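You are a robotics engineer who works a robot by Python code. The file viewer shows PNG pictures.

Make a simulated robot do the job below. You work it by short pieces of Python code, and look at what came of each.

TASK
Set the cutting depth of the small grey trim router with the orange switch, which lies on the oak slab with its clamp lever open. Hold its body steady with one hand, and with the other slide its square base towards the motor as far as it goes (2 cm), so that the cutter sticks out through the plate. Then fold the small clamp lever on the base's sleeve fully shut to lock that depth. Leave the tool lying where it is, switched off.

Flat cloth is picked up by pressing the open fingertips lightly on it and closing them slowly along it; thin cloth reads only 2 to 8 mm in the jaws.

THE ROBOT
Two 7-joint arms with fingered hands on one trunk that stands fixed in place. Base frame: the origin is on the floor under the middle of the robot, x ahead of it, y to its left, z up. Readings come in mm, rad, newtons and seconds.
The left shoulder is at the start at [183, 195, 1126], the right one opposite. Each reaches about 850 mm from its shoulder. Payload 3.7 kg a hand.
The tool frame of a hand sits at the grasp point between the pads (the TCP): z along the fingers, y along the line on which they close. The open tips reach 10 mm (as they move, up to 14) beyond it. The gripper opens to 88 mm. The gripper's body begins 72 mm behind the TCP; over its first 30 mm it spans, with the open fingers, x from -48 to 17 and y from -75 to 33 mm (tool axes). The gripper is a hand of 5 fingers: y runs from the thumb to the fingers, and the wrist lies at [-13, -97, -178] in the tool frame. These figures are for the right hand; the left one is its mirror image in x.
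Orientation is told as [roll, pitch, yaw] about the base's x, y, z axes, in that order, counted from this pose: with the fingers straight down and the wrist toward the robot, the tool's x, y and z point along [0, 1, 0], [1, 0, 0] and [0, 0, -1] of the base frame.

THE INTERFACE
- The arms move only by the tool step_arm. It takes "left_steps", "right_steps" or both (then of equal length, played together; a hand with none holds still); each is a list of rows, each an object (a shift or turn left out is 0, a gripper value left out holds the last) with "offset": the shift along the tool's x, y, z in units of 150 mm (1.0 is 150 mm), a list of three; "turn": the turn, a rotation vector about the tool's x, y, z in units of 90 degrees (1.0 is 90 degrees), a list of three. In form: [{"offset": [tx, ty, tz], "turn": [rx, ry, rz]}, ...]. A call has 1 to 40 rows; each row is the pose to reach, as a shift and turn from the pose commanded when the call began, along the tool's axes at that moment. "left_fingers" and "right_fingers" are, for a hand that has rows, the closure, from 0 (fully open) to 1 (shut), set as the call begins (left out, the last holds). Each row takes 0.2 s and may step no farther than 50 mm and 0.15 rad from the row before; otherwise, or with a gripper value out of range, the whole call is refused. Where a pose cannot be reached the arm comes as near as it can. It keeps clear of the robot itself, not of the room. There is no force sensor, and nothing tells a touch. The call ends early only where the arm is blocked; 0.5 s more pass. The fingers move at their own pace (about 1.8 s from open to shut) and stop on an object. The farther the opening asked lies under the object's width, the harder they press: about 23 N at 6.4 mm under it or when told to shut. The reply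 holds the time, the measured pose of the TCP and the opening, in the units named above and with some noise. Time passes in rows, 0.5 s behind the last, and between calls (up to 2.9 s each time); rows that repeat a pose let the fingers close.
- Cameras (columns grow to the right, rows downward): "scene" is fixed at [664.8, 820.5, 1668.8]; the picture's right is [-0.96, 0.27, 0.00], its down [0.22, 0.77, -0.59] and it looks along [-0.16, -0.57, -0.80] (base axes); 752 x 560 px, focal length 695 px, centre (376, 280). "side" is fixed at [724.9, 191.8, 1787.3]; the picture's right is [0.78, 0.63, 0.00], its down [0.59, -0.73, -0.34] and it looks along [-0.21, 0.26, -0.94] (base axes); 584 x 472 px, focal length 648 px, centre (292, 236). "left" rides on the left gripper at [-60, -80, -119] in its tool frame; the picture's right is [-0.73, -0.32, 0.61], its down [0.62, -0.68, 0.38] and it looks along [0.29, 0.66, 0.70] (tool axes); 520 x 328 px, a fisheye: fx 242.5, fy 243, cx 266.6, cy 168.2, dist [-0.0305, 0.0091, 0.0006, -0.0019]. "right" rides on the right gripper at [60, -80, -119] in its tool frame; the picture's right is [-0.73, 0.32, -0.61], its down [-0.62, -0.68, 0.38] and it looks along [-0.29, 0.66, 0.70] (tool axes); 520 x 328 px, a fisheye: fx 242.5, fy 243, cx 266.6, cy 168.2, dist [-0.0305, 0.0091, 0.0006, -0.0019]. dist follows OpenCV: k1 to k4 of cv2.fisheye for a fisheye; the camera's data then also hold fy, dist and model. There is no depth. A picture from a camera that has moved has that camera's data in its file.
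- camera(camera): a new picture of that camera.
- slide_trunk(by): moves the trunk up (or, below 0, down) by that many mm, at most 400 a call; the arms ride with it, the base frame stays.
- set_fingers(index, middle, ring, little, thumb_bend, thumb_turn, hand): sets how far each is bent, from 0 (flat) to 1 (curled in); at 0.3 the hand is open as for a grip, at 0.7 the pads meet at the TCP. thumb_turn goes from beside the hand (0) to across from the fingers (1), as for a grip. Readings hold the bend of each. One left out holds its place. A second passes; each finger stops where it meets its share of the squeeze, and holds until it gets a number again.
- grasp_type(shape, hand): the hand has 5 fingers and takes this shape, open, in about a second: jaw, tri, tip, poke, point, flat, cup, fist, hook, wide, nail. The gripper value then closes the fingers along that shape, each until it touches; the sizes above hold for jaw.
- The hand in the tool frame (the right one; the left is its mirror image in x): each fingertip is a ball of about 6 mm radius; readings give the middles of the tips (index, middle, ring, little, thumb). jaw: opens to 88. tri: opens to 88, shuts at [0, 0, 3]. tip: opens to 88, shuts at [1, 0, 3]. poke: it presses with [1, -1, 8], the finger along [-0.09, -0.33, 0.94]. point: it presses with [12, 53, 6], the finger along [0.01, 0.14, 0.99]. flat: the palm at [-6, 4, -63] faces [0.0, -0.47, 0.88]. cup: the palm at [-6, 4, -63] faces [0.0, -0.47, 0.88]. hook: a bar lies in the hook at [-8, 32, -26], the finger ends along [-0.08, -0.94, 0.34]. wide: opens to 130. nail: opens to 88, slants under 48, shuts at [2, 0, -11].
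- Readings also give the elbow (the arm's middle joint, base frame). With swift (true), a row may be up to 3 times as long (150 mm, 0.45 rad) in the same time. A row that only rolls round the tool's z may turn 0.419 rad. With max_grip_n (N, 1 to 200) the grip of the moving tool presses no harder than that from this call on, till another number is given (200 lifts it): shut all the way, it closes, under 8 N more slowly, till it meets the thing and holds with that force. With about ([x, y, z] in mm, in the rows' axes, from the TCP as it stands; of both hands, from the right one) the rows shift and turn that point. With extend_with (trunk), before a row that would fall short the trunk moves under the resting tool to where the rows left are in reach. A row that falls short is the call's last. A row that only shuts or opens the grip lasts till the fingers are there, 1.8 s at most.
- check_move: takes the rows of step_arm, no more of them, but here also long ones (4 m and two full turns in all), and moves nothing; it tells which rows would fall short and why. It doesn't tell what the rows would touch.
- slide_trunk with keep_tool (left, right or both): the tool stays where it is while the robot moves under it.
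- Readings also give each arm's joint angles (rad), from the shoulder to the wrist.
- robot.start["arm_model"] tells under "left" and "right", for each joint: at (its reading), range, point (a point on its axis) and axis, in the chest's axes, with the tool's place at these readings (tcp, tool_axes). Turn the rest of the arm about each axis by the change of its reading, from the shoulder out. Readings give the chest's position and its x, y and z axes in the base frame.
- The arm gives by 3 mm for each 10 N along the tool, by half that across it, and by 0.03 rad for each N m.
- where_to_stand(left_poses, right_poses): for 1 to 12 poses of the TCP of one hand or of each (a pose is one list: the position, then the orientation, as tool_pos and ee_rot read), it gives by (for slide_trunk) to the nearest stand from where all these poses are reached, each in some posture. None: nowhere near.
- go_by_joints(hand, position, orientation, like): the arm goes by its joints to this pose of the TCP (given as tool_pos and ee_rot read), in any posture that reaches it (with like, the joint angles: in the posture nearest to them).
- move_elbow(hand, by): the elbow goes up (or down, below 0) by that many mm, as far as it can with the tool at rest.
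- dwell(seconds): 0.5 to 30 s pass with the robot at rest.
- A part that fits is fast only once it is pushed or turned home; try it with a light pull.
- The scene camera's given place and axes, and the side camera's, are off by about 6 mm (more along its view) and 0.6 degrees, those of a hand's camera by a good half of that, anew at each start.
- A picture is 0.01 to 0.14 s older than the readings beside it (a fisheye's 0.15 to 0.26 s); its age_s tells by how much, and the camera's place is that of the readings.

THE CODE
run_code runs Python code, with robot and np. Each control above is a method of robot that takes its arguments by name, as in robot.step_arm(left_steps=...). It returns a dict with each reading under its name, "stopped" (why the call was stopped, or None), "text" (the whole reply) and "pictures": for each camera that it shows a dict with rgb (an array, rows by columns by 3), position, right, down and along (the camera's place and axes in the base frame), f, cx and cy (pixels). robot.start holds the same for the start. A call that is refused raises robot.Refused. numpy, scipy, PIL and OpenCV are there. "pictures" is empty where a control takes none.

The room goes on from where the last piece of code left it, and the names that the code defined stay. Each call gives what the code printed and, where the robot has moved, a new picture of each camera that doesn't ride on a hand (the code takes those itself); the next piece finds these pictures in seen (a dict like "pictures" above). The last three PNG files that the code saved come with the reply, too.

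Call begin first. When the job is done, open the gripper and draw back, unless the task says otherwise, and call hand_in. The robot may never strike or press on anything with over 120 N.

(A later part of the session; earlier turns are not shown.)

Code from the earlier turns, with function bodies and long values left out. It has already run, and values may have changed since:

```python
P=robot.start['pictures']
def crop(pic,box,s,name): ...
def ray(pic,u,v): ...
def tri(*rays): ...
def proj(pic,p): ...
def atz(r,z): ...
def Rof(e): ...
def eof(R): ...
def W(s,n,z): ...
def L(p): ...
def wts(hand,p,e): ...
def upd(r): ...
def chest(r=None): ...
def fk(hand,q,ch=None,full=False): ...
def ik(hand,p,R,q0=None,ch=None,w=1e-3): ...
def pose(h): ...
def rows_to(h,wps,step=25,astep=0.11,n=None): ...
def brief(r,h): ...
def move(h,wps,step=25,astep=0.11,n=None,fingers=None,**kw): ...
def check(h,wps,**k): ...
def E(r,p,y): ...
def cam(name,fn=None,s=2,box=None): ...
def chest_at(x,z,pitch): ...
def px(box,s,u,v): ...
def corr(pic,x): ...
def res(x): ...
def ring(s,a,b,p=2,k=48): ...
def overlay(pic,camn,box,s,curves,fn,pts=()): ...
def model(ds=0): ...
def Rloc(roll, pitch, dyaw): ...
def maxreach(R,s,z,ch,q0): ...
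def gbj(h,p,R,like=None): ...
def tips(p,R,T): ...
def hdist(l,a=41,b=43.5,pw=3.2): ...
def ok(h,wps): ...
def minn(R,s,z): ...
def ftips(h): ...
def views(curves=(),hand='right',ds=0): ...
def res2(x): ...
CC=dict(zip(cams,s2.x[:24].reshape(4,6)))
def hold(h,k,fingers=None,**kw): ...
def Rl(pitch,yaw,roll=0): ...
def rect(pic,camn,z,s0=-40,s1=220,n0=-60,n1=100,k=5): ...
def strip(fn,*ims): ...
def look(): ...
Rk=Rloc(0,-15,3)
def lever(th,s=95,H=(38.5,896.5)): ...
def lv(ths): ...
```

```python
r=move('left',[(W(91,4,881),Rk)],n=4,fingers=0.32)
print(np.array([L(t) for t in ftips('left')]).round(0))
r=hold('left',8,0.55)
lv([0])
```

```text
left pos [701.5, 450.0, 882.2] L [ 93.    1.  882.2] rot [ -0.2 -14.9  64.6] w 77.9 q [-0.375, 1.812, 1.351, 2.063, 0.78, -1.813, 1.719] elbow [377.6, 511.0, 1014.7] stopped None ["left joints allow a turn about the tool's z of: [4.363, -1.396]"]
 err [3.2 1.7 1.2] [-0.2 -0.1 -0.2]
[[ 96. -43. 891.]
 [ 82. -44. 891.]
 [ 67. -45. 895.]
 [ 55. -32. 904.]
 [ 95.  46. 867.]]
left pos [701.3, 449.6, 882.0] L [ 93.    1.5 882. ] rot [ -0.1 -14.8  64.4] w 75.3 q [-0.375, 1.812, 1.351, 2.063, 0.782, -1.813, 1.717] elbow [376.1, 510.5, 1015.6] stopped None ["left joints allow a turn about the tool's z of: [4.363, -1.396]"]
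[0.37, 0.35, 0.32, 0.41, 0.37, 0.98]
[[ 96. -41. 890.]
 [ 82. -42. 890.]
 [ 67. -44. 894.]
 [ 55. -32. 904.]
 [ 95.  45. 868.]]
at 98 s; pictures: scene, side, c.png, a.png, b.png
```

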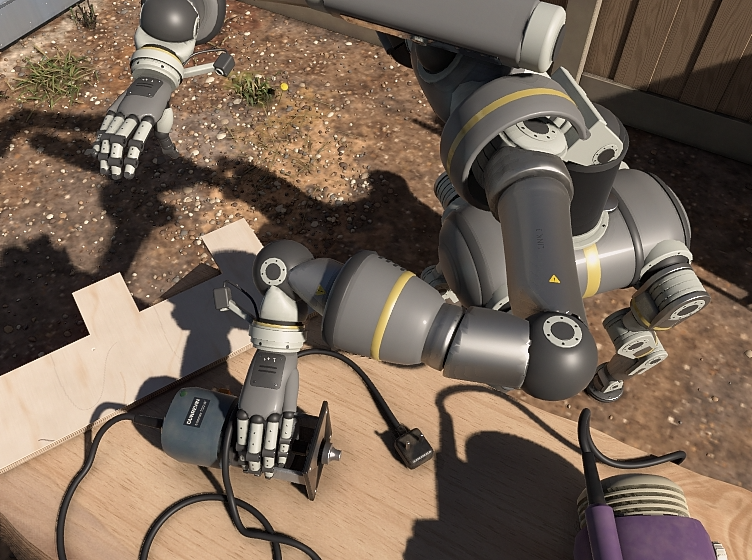

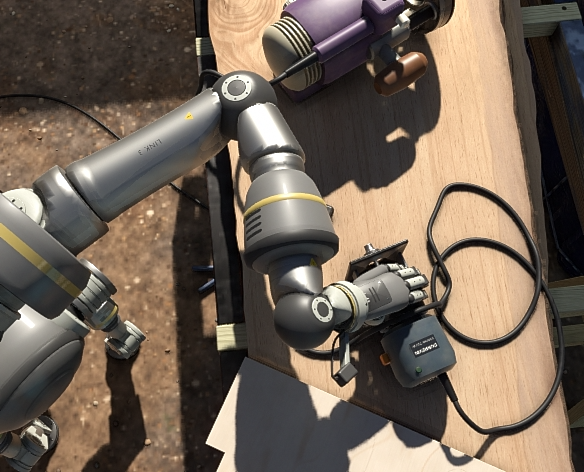

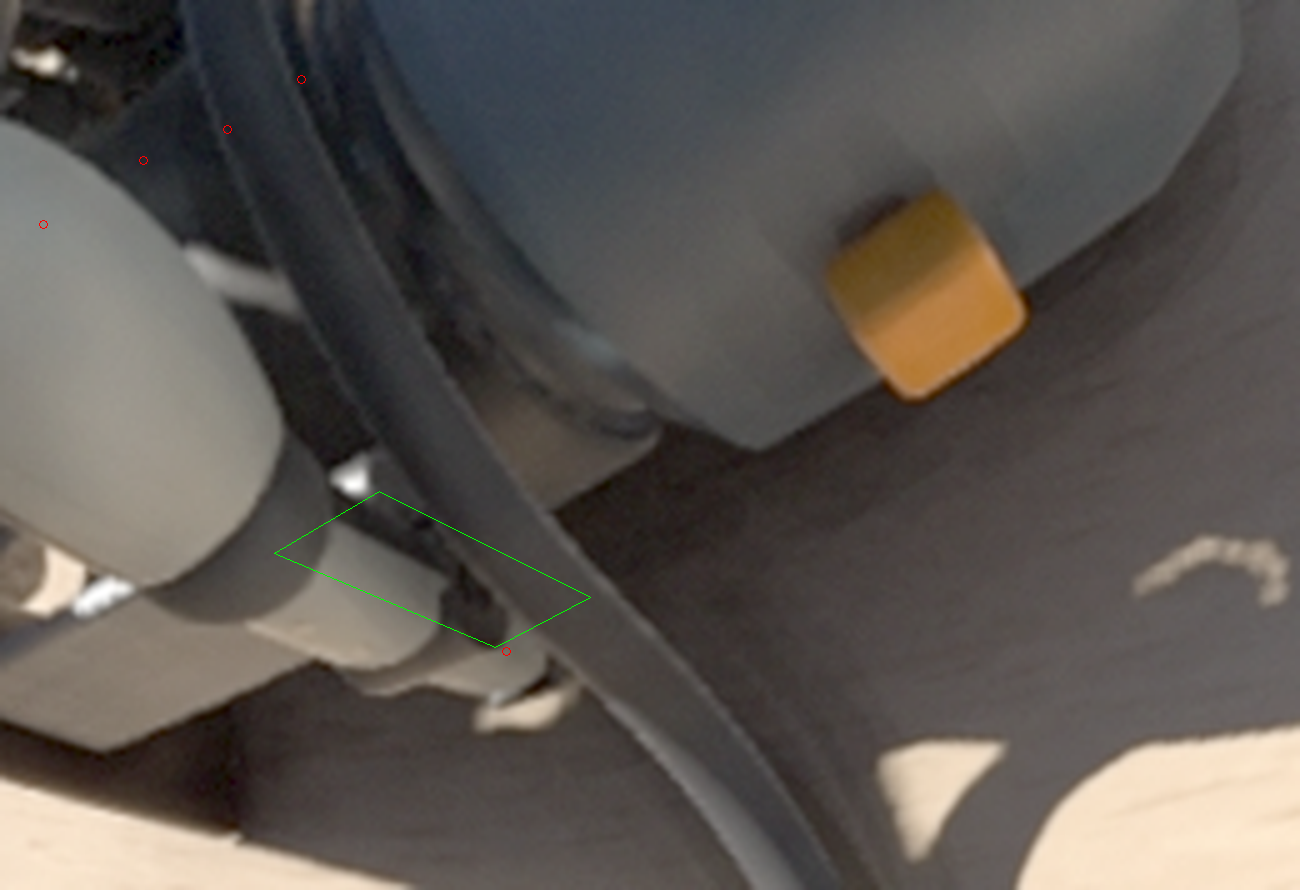

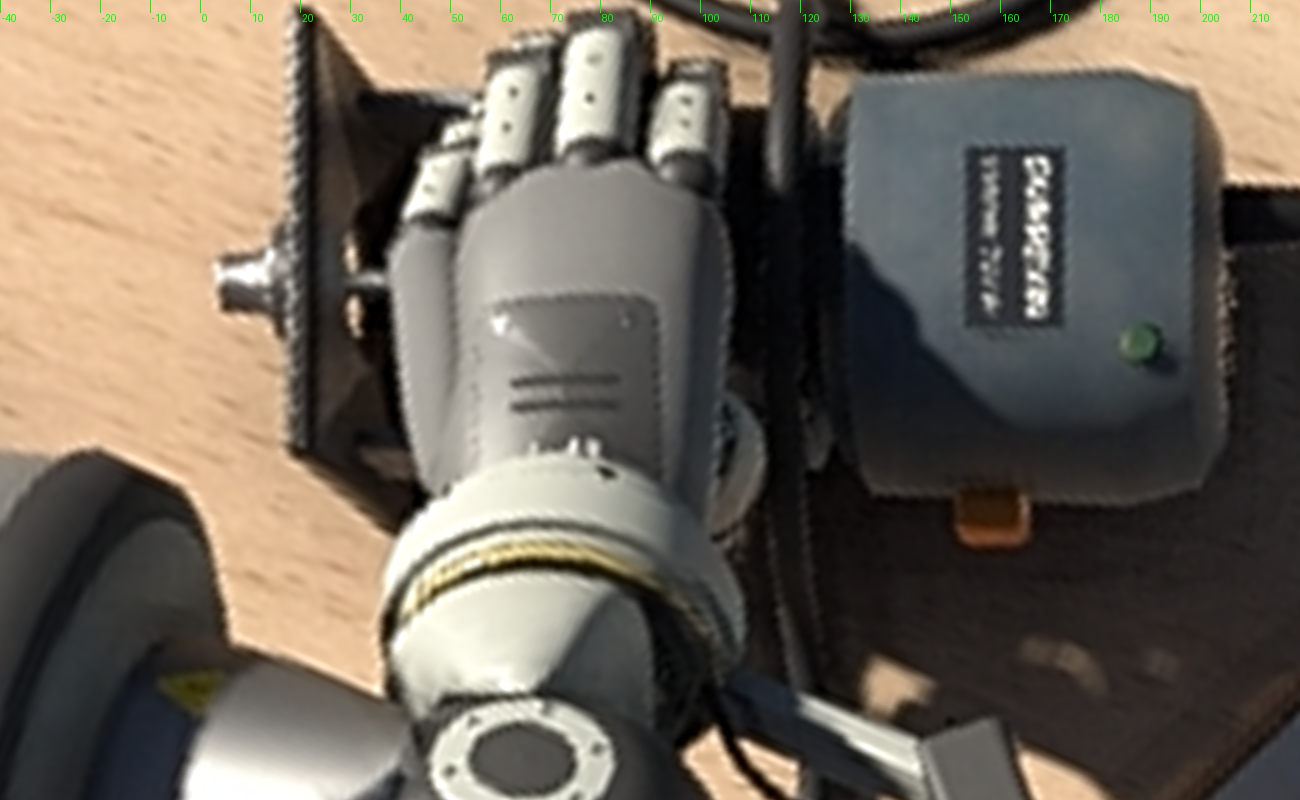

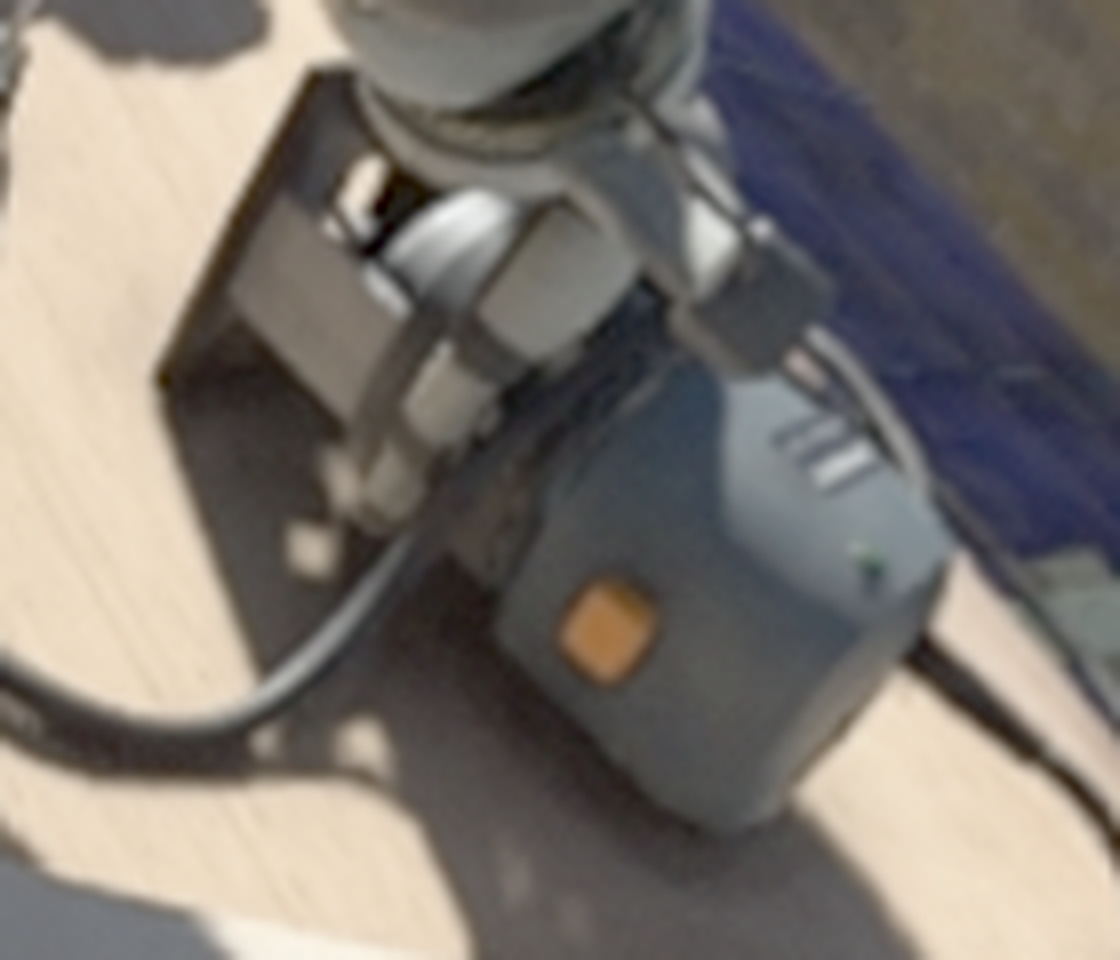

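```python
r=hold('left',6,0.1)
r=move('left',[(W(88,2,915),Rk)],step=6)
pa=cam('left')
r=move('left',[(W(80,30,965),Rk)],step=10)
pb=cam('left')
def gam(p,g=0.55):
    p=dict(p);p['rgb']=(255*(p['rgb']/255.)**g).astype(np.uint8);return p
overlay(gam(pa),'left',(240,200,440,328),6,lever(0),'b.png')
overlay(gam(pb),'left',(240,170,440,328),6,lever(0),'c.png')
crop(gam(cam('right')),(60,80,200,200),8,'a.png')
```

```text
left pos [700.2, 450.7, 881.2] L [ 91.5   1.  881.2] rot [ -0.3 -15.   64.9] w 118.0 q [-0.377, 1.812, 1.349, 2.063, 0.778, -1.817, 1.724] elbow [377.3, 510.6, 1013.9] stopped None ["left joints allow a turn about the tool's z of: [4.363, -1.396]"]
[0.2, 0.2, 0.18, 0.09, 0.0, 1.0]
[[ 93. -59. 905.]
 [ 79. -59. 904.]
 [ 65. -58. 907.]
 [ 52. -48. 922.]
 [ 95.  66. 871.]]
left pos [698.1, 452.4, 914.4] L [ 88.9   0.5 914.4] rot [ -0.3 -15.   64.9] w 118.0 q [-0.305, 1.813, 1.377, 2.047, 0.82, -1.859, 1.655] elbow [380.3, 509.1, 1023.3] stopped None ["left joints allow a turn about the tool's z of: [4.363, -1.396]"]
 err [ 1.5  0.9 -0.6] [-0.2 -0.2  0.1]
left pos [678.0, 432.6, 964.1] L [ 80.6  27.5 964.1] rot [ -0.3 -15.   64.9] w 118.0 q [-0.201, 1.836, 1.447, 2.094, 0.909, -2.0, 1.62] elbow [380.4, 509.0, 1033.4] stopped None ["left joints allow a turn about the tool's z of: [4.363, 0.0]"]
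 err [ 1.7  1.9 -0.9] [-0.2 -0.2  0.1]
at 104 s; pictures: scene, side, b.png, c.png, a.png
```

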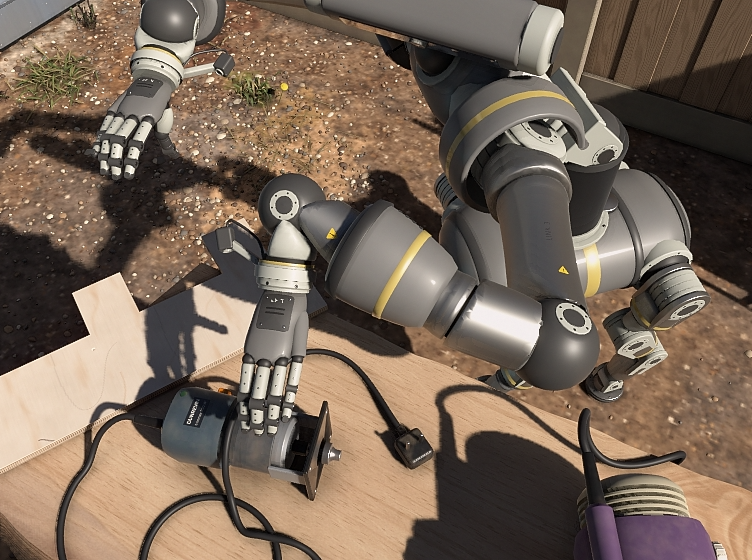

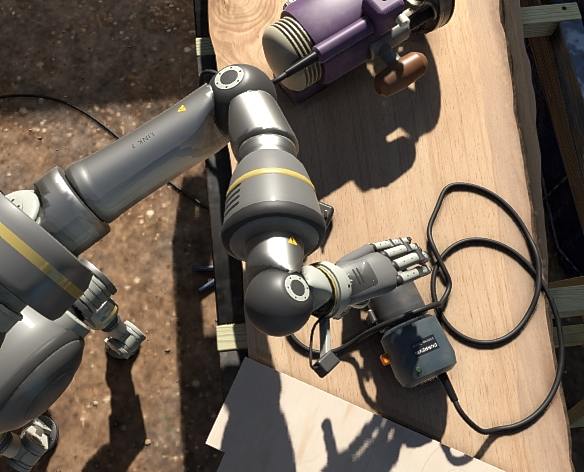

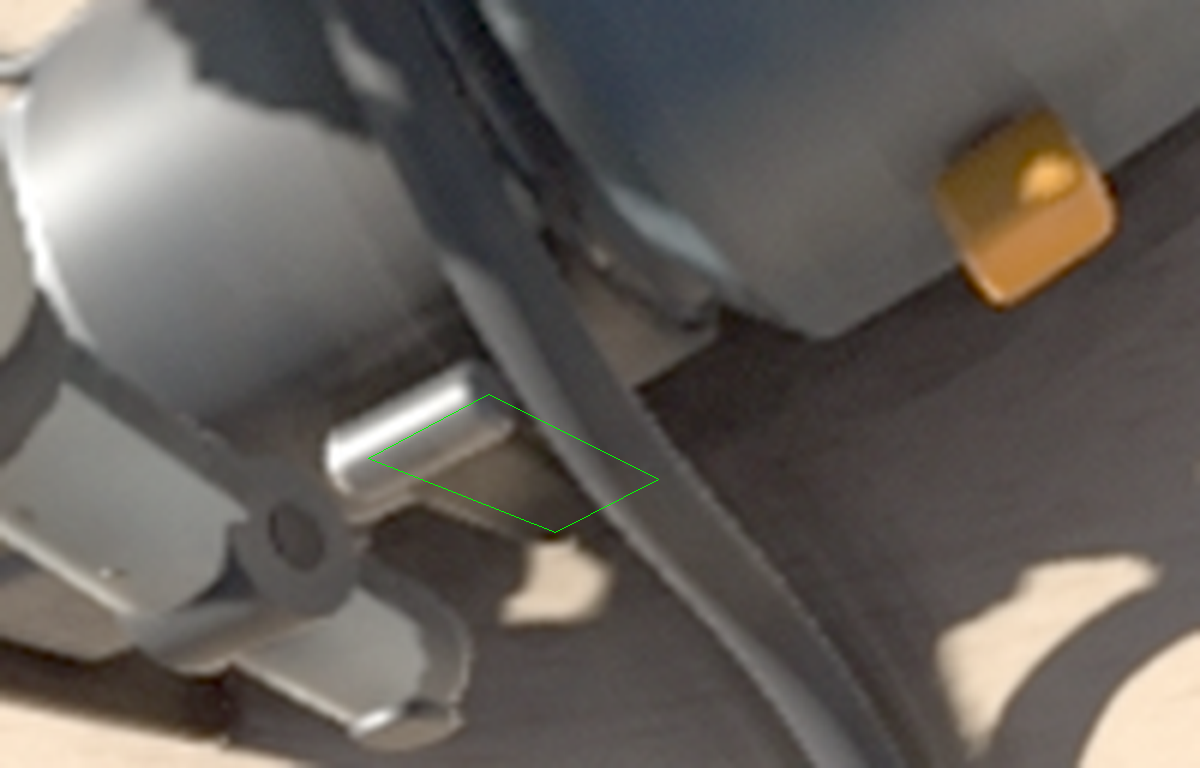

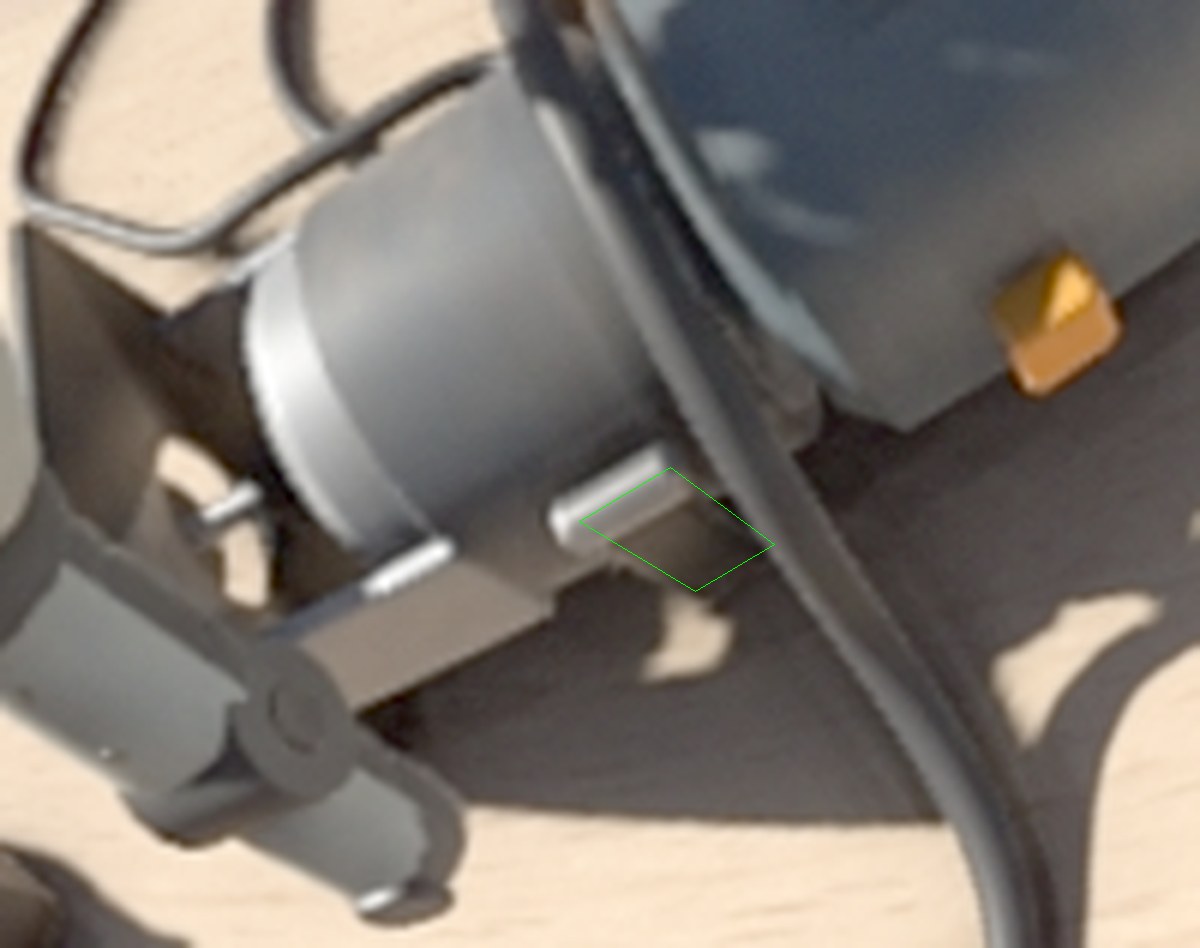

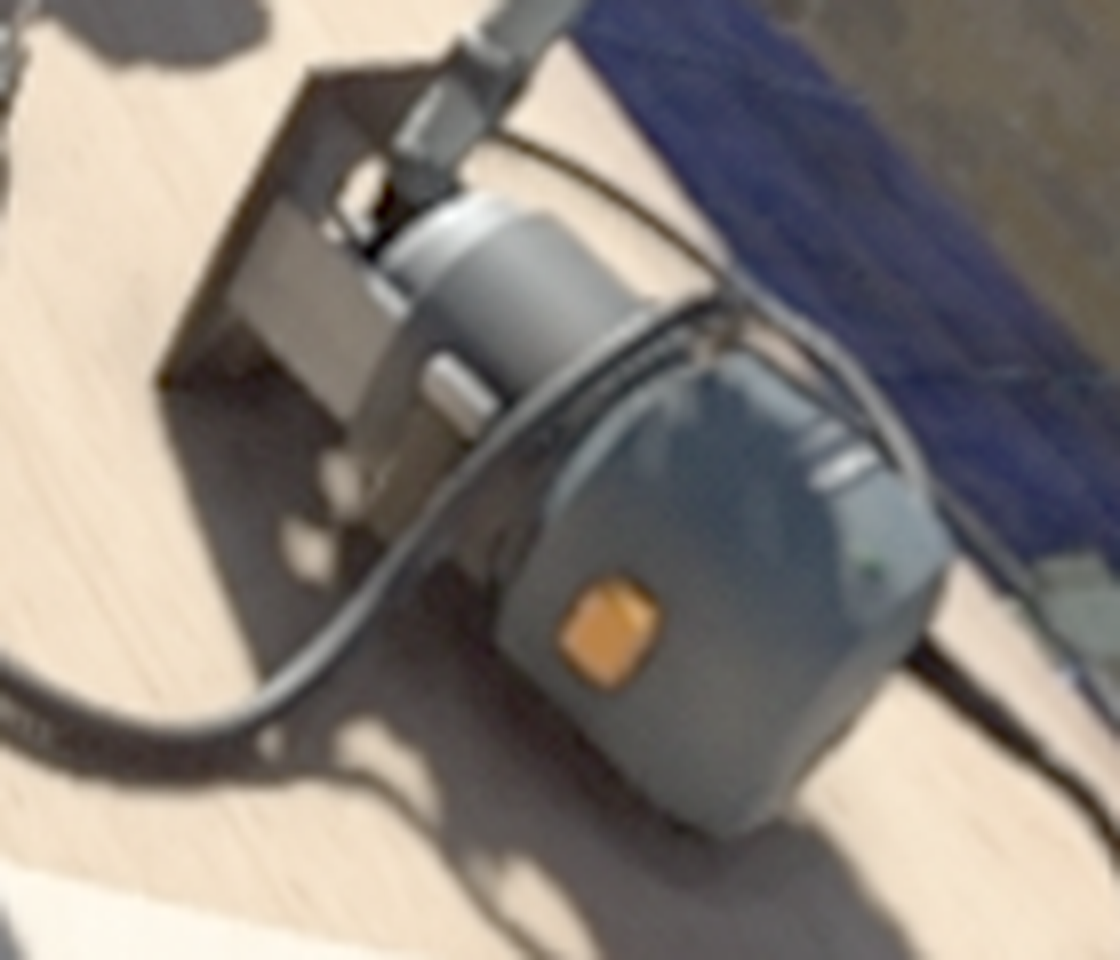

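```python
r=upd(robot.slide_trunk(by=70));print(r['text'].split('left_elbow')[1][:200],r['left_tool_pos'],r['chest position'])
CMD={h:pose(h) for h in ['left','right']}
Rv=Rl(-10,-15)
wp=[(W(115,10,1040),Rl(-12,25)),(W(115,10,1020),Rv),(W(115,5,985),Rv)]
print(ok('left',wp))
```

```text
: [349.9, 481.2, 1186.9]
right_tool_pos: [760.0, 139.4, 1105.3]
right_ee_rot: [0.003, -0.587, 1.127]
right_width: 130.0
right_shape: wide
right_bend: [0.13, 0.15, 0.12, 0.0, 0.0, 1.0]
right_fingertips [678.9, 433.5, 1031.0] [219.9, 1.2, 1071.1]
(True, 'every row is in reach\nleft fingertips at the last pose, as now bent (base frame): [[776.0, 414.0, 1007.0], [781.0, 427.0, 1007.0], [784.0, 441.0, 1010.0], [780.0, 456.0, 1025.0], [655.0, 452.0, 984.0]]')
at 105 s; pictures: scene, side
```

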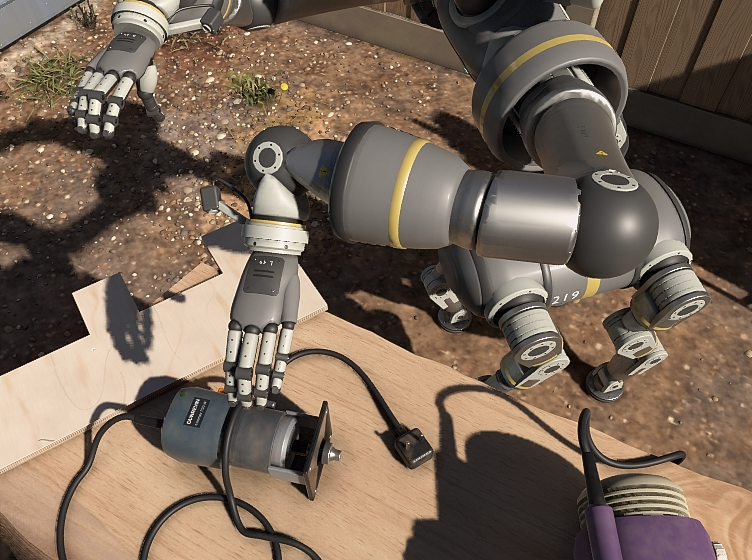

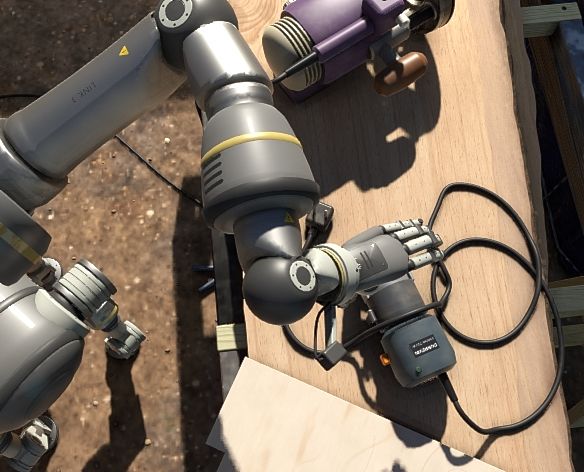

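```python
Rv=Rl(-5,-20)
wp=[(W(70,10,1030),Rl(-10,25)),(W(70,5,1010),Rv),(W(70,0,965),Rv)]
print(ok('left',wp)[1][:200])
r=move('left',wp,step=15,fingers=0.4)
pc_=cam('left');print(L(pc_['position']))
uv=proj(corr(pc_,CC['left']),W(95,40,880));print(uv)
box=(int(uv[0])-45,int(uv[1])-40,int(uv[0])+45,int(uv[1])+40)
crop(gam(pc_),box,12,'a.png')
overlay(gam(pc_),'left',box,12,lever(0)+lever(10)+lever(-10),'b.png')
crop(pc_,(0,0,520,328),2,'c.png')
```

```text
every row is in reach
left fingertips at the last pose, as now bent (base frame): [[738.0, 434.0, 982.0], [744.0, 447.0, 981.0], [749.0, 460.0, 984.0], [747.0, 476.0, 1000.0], [620.0, 483.0, 969.0]]
left pos [681.7, 461.5, 969.0] L [ 70.1   0.3 969. ] rot [  0.2  -5.3 -19.8] w 81.2 q [0.14, 1.641, 0.707, 1.669, 1.806, -1.011, -0.236] elbow [274.8, 527.4, 1085.2] stopped None ["left joints allow a turn about the tool's z of: [2.443, -3.665]"]
 err [-0.  -0.3  4. ] [ 0.1 -0.3  0.2]
[ -11.034   74.427 1079.8  ]
[358.286 201.499]
at 110 s; pictures: scene, side, a.png, b.png, c.png
```

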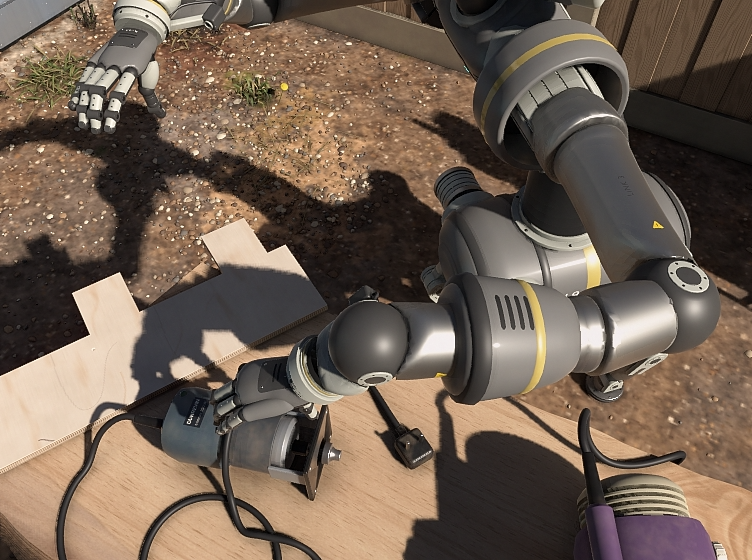

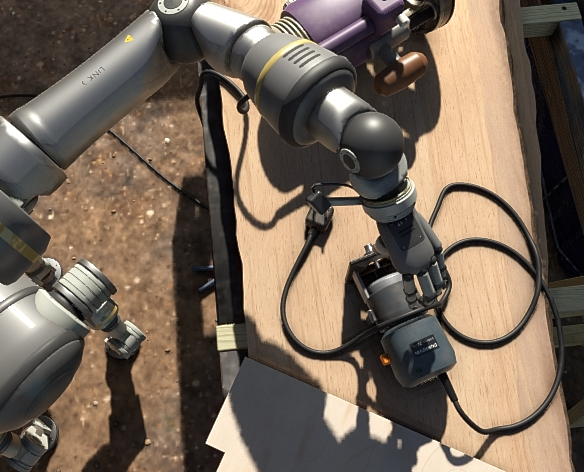

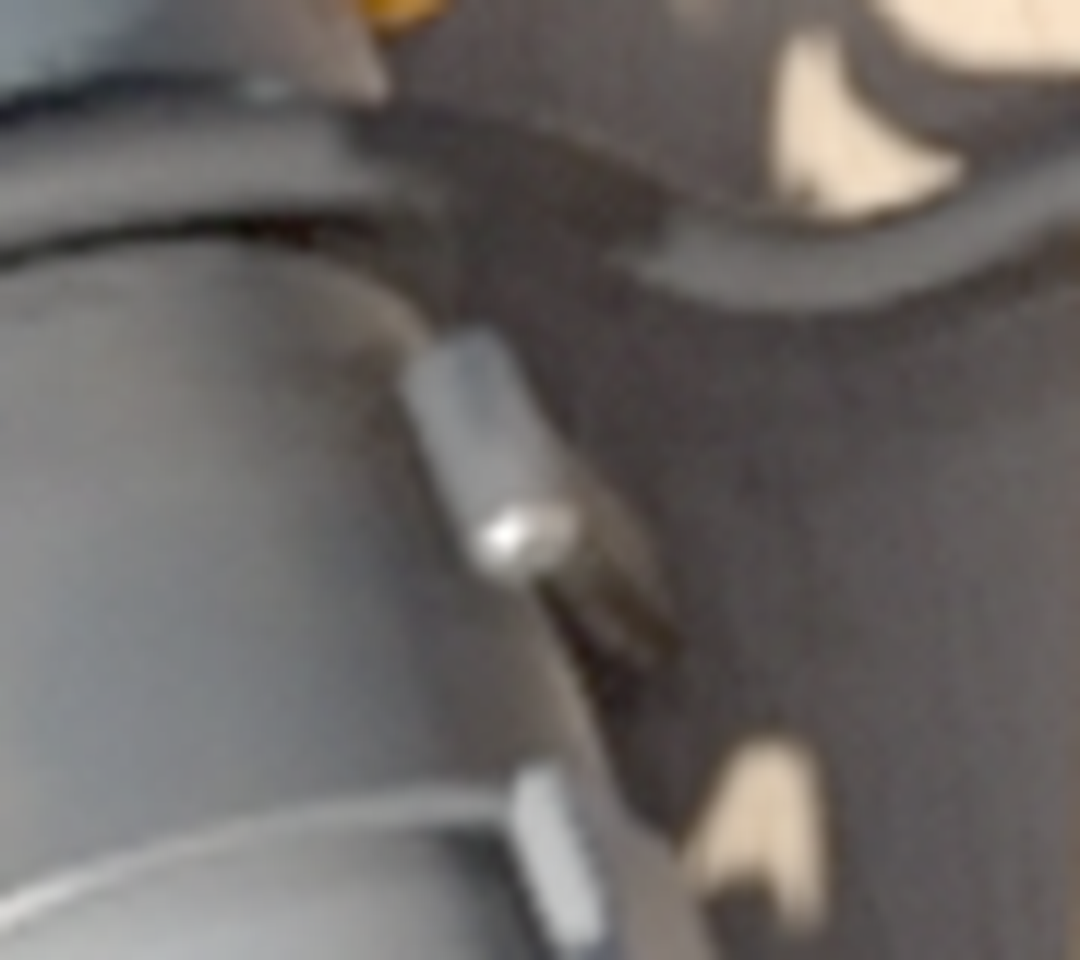

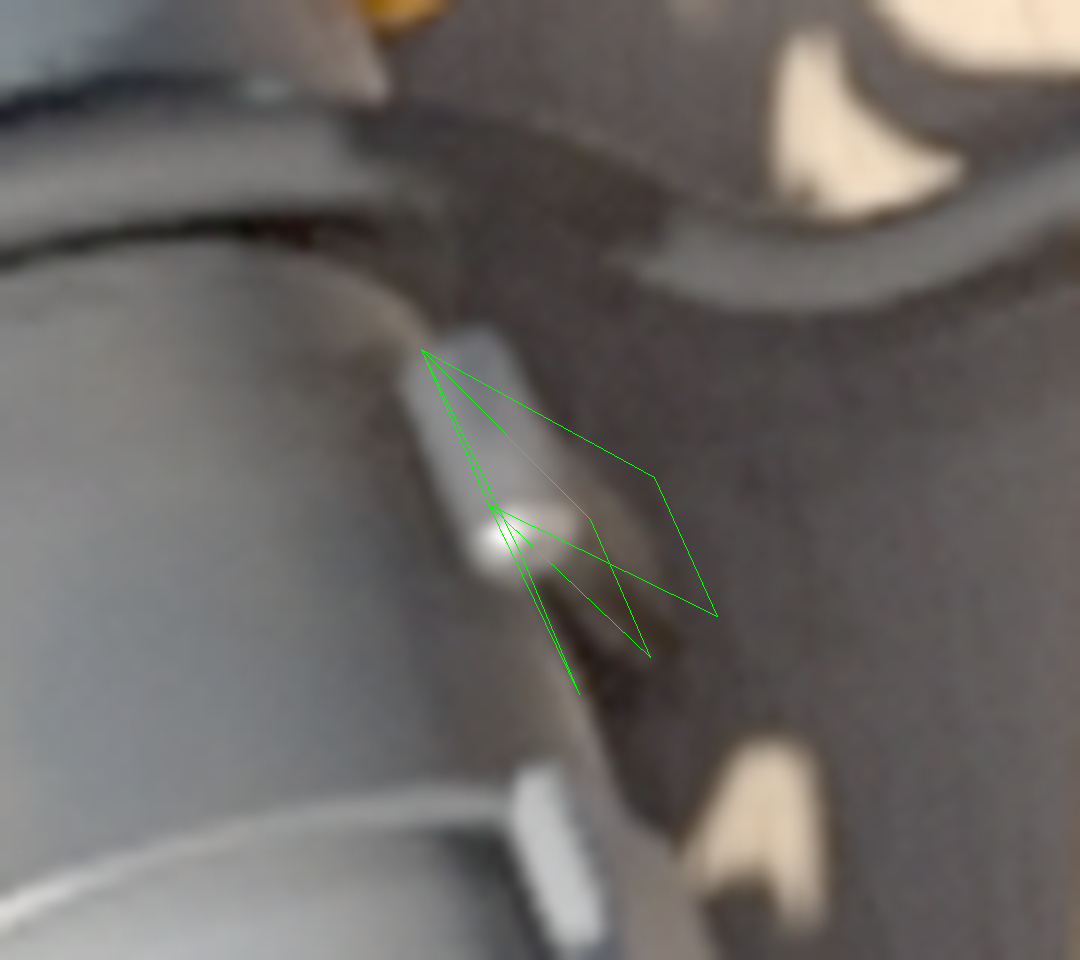

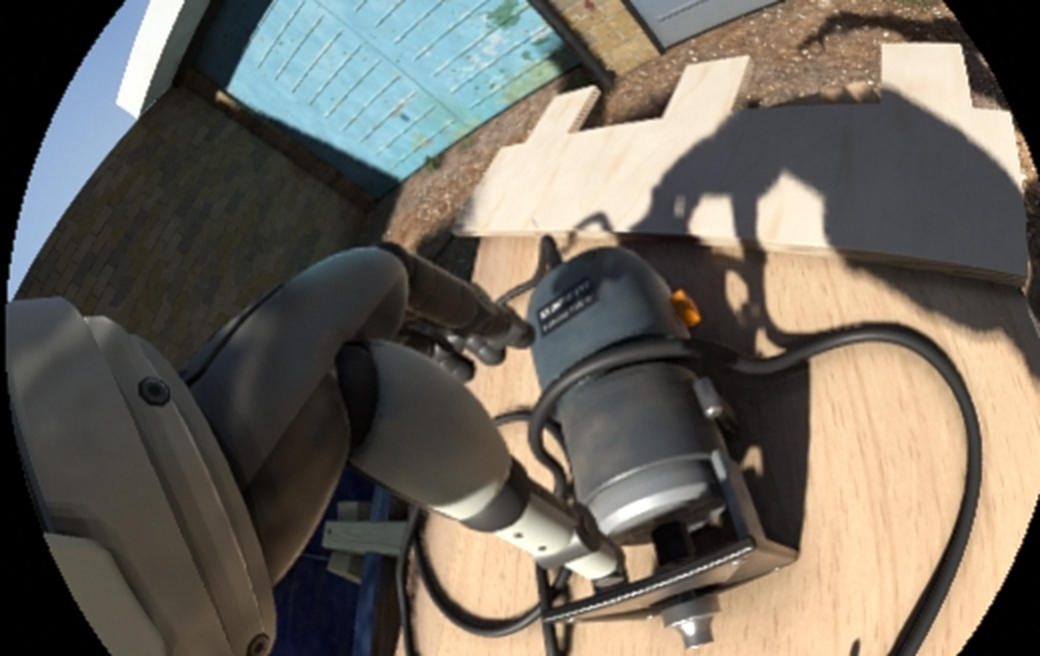

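```python
r=move('left',[(W(50,10,1060),Rv),((520,400,1150),Rl(-10,-10))],step=20,fingers=0.0)
upd(robot.dwell(seconds=2))
sc=cam('scene');sd=cam('side')
strip('a.png',rect(P['side'],'side',920,n0=-50,n1=90),rect(sd,'side',920,n0=-50,n1=90))
strip('b.png',rect(P['scene'],'scene',900,n0=-60,n1=90),rect(sc,'scene',900,n0=-60,n1=90))
```

```text
left pos [518.8, 400.1, 1152.2] L [ -44.2  131.6 1152.2] rot [  0.2 -10.4  -9.9] w 129.9 q [0.623, 1.484, 1.079, 2.059, 1.733, -1.726, 0.321] elbow [248.3, 529.7, 1054.5] stopped None ["left joints allow a turn about the tool's z of: [2.793, -3.142]"]
 err [-1.2  0.1  2.2] [ 0.1 -0.5  0.1]
at 115 s; pictures: scene, side, a.png, b.png
```

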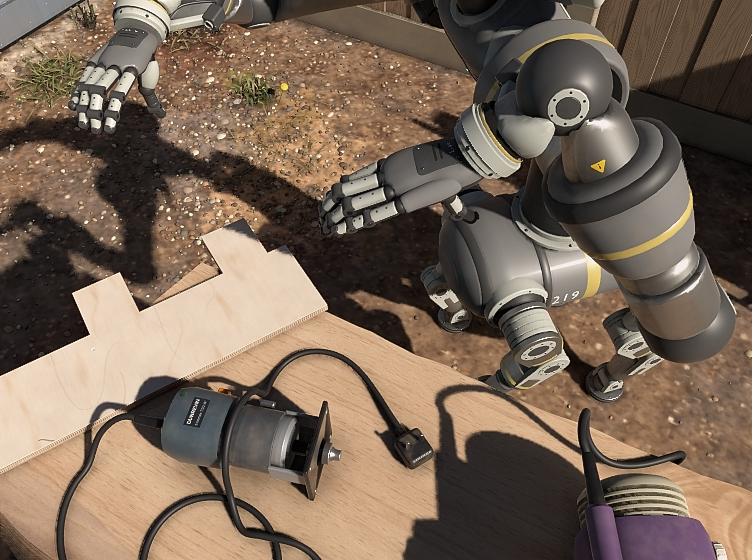

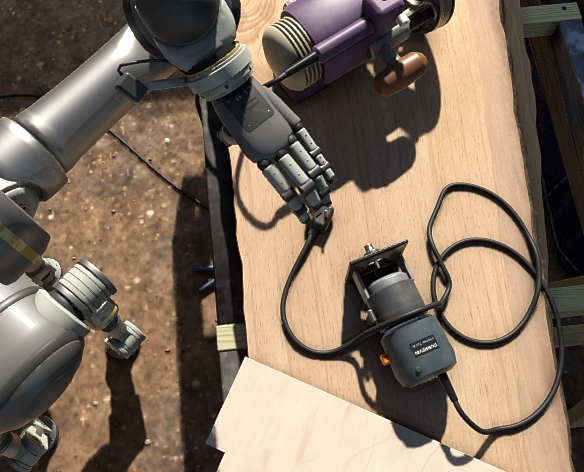

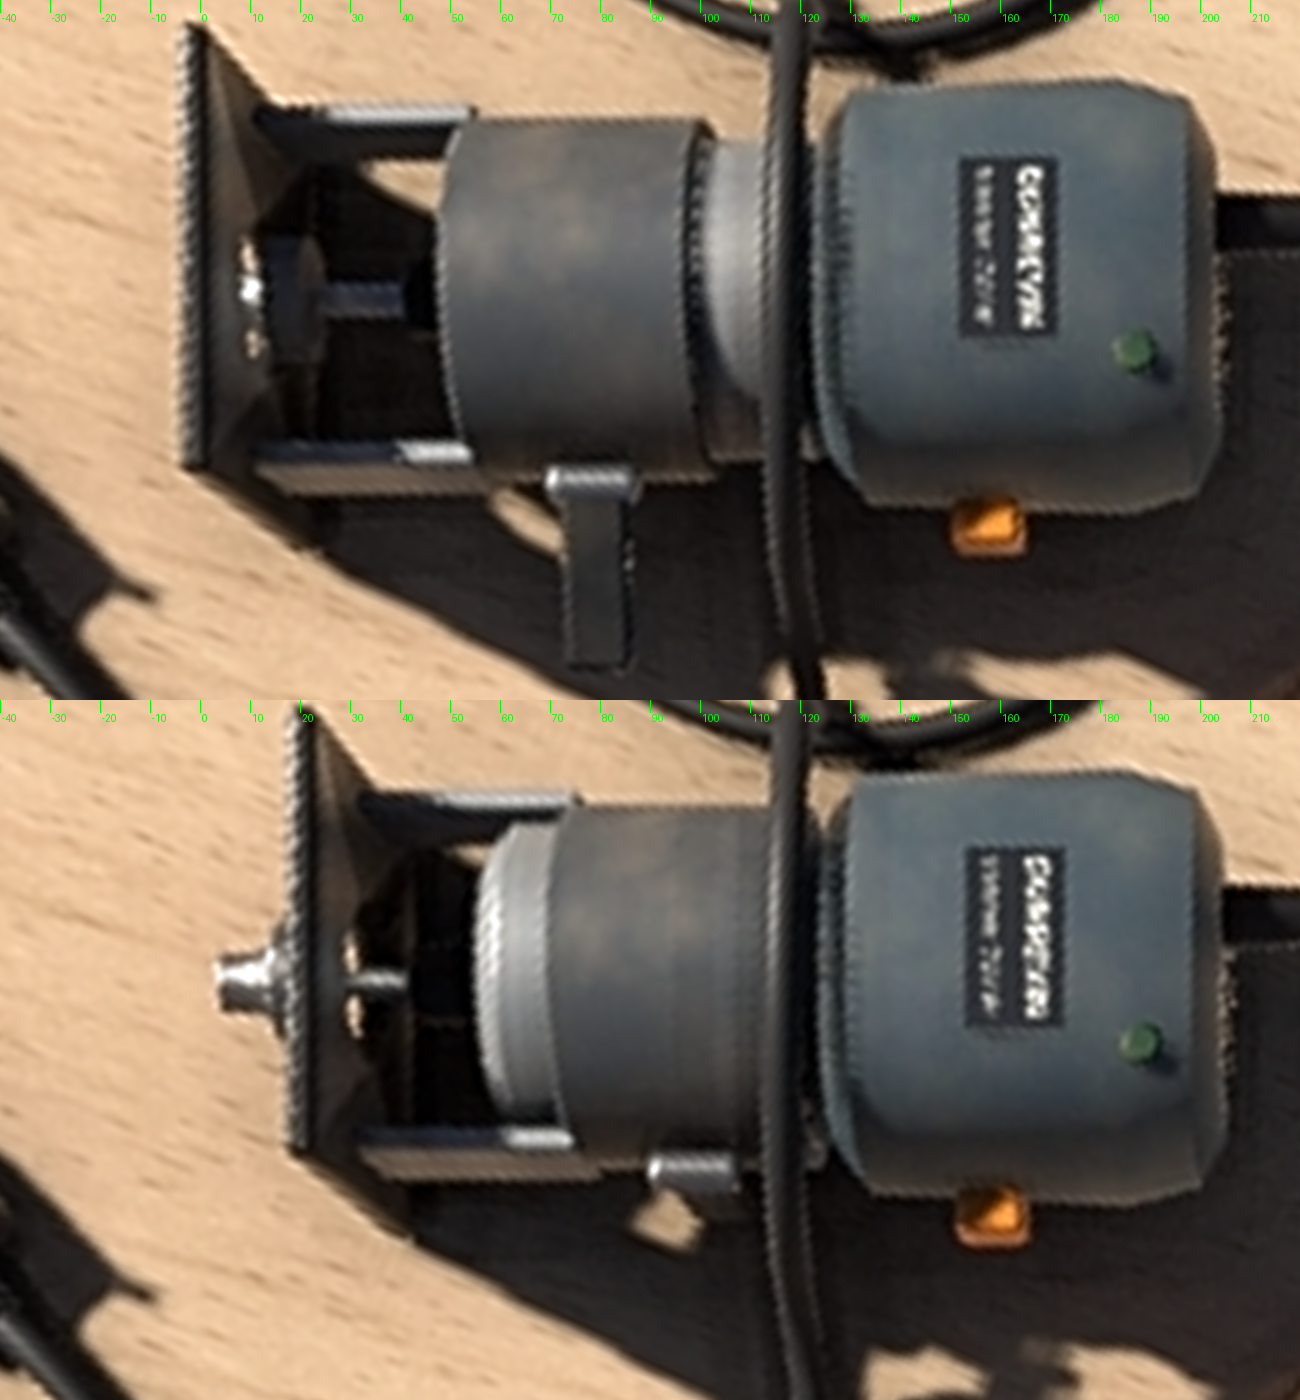

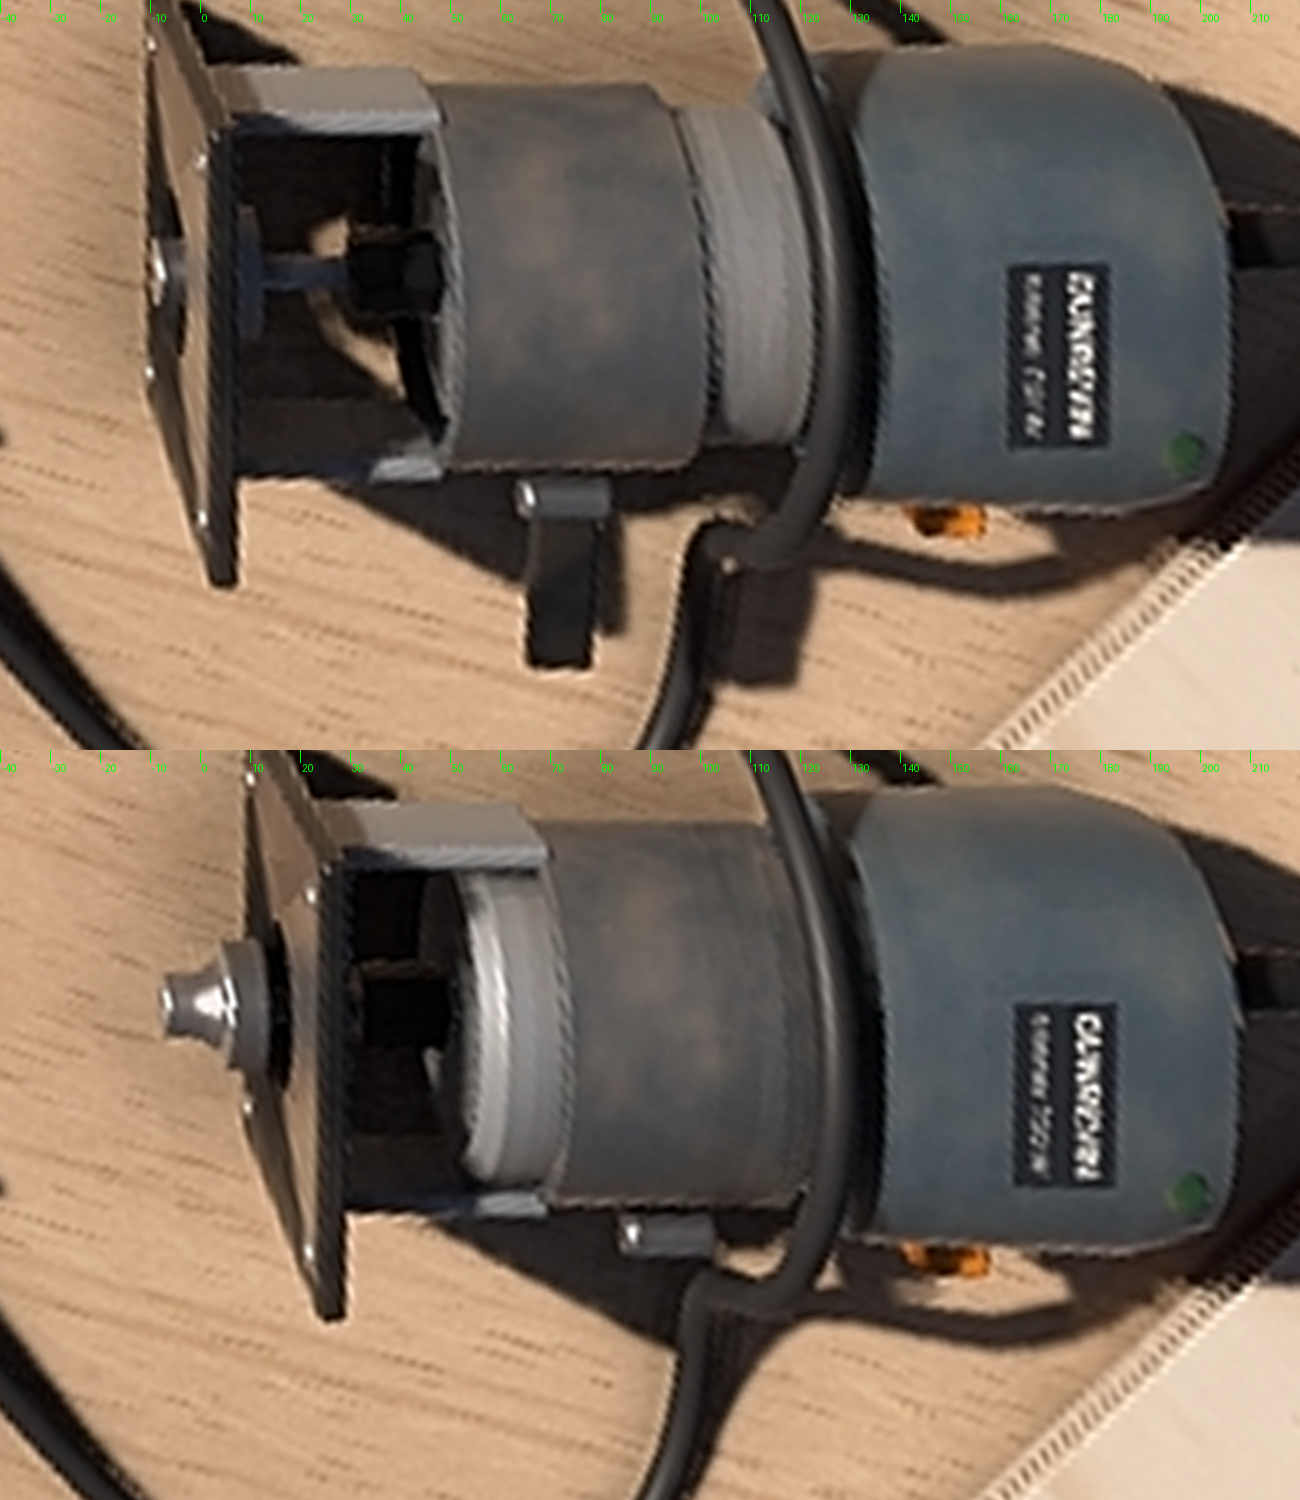

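Request:
hand_in()

```text
Handed in.
```

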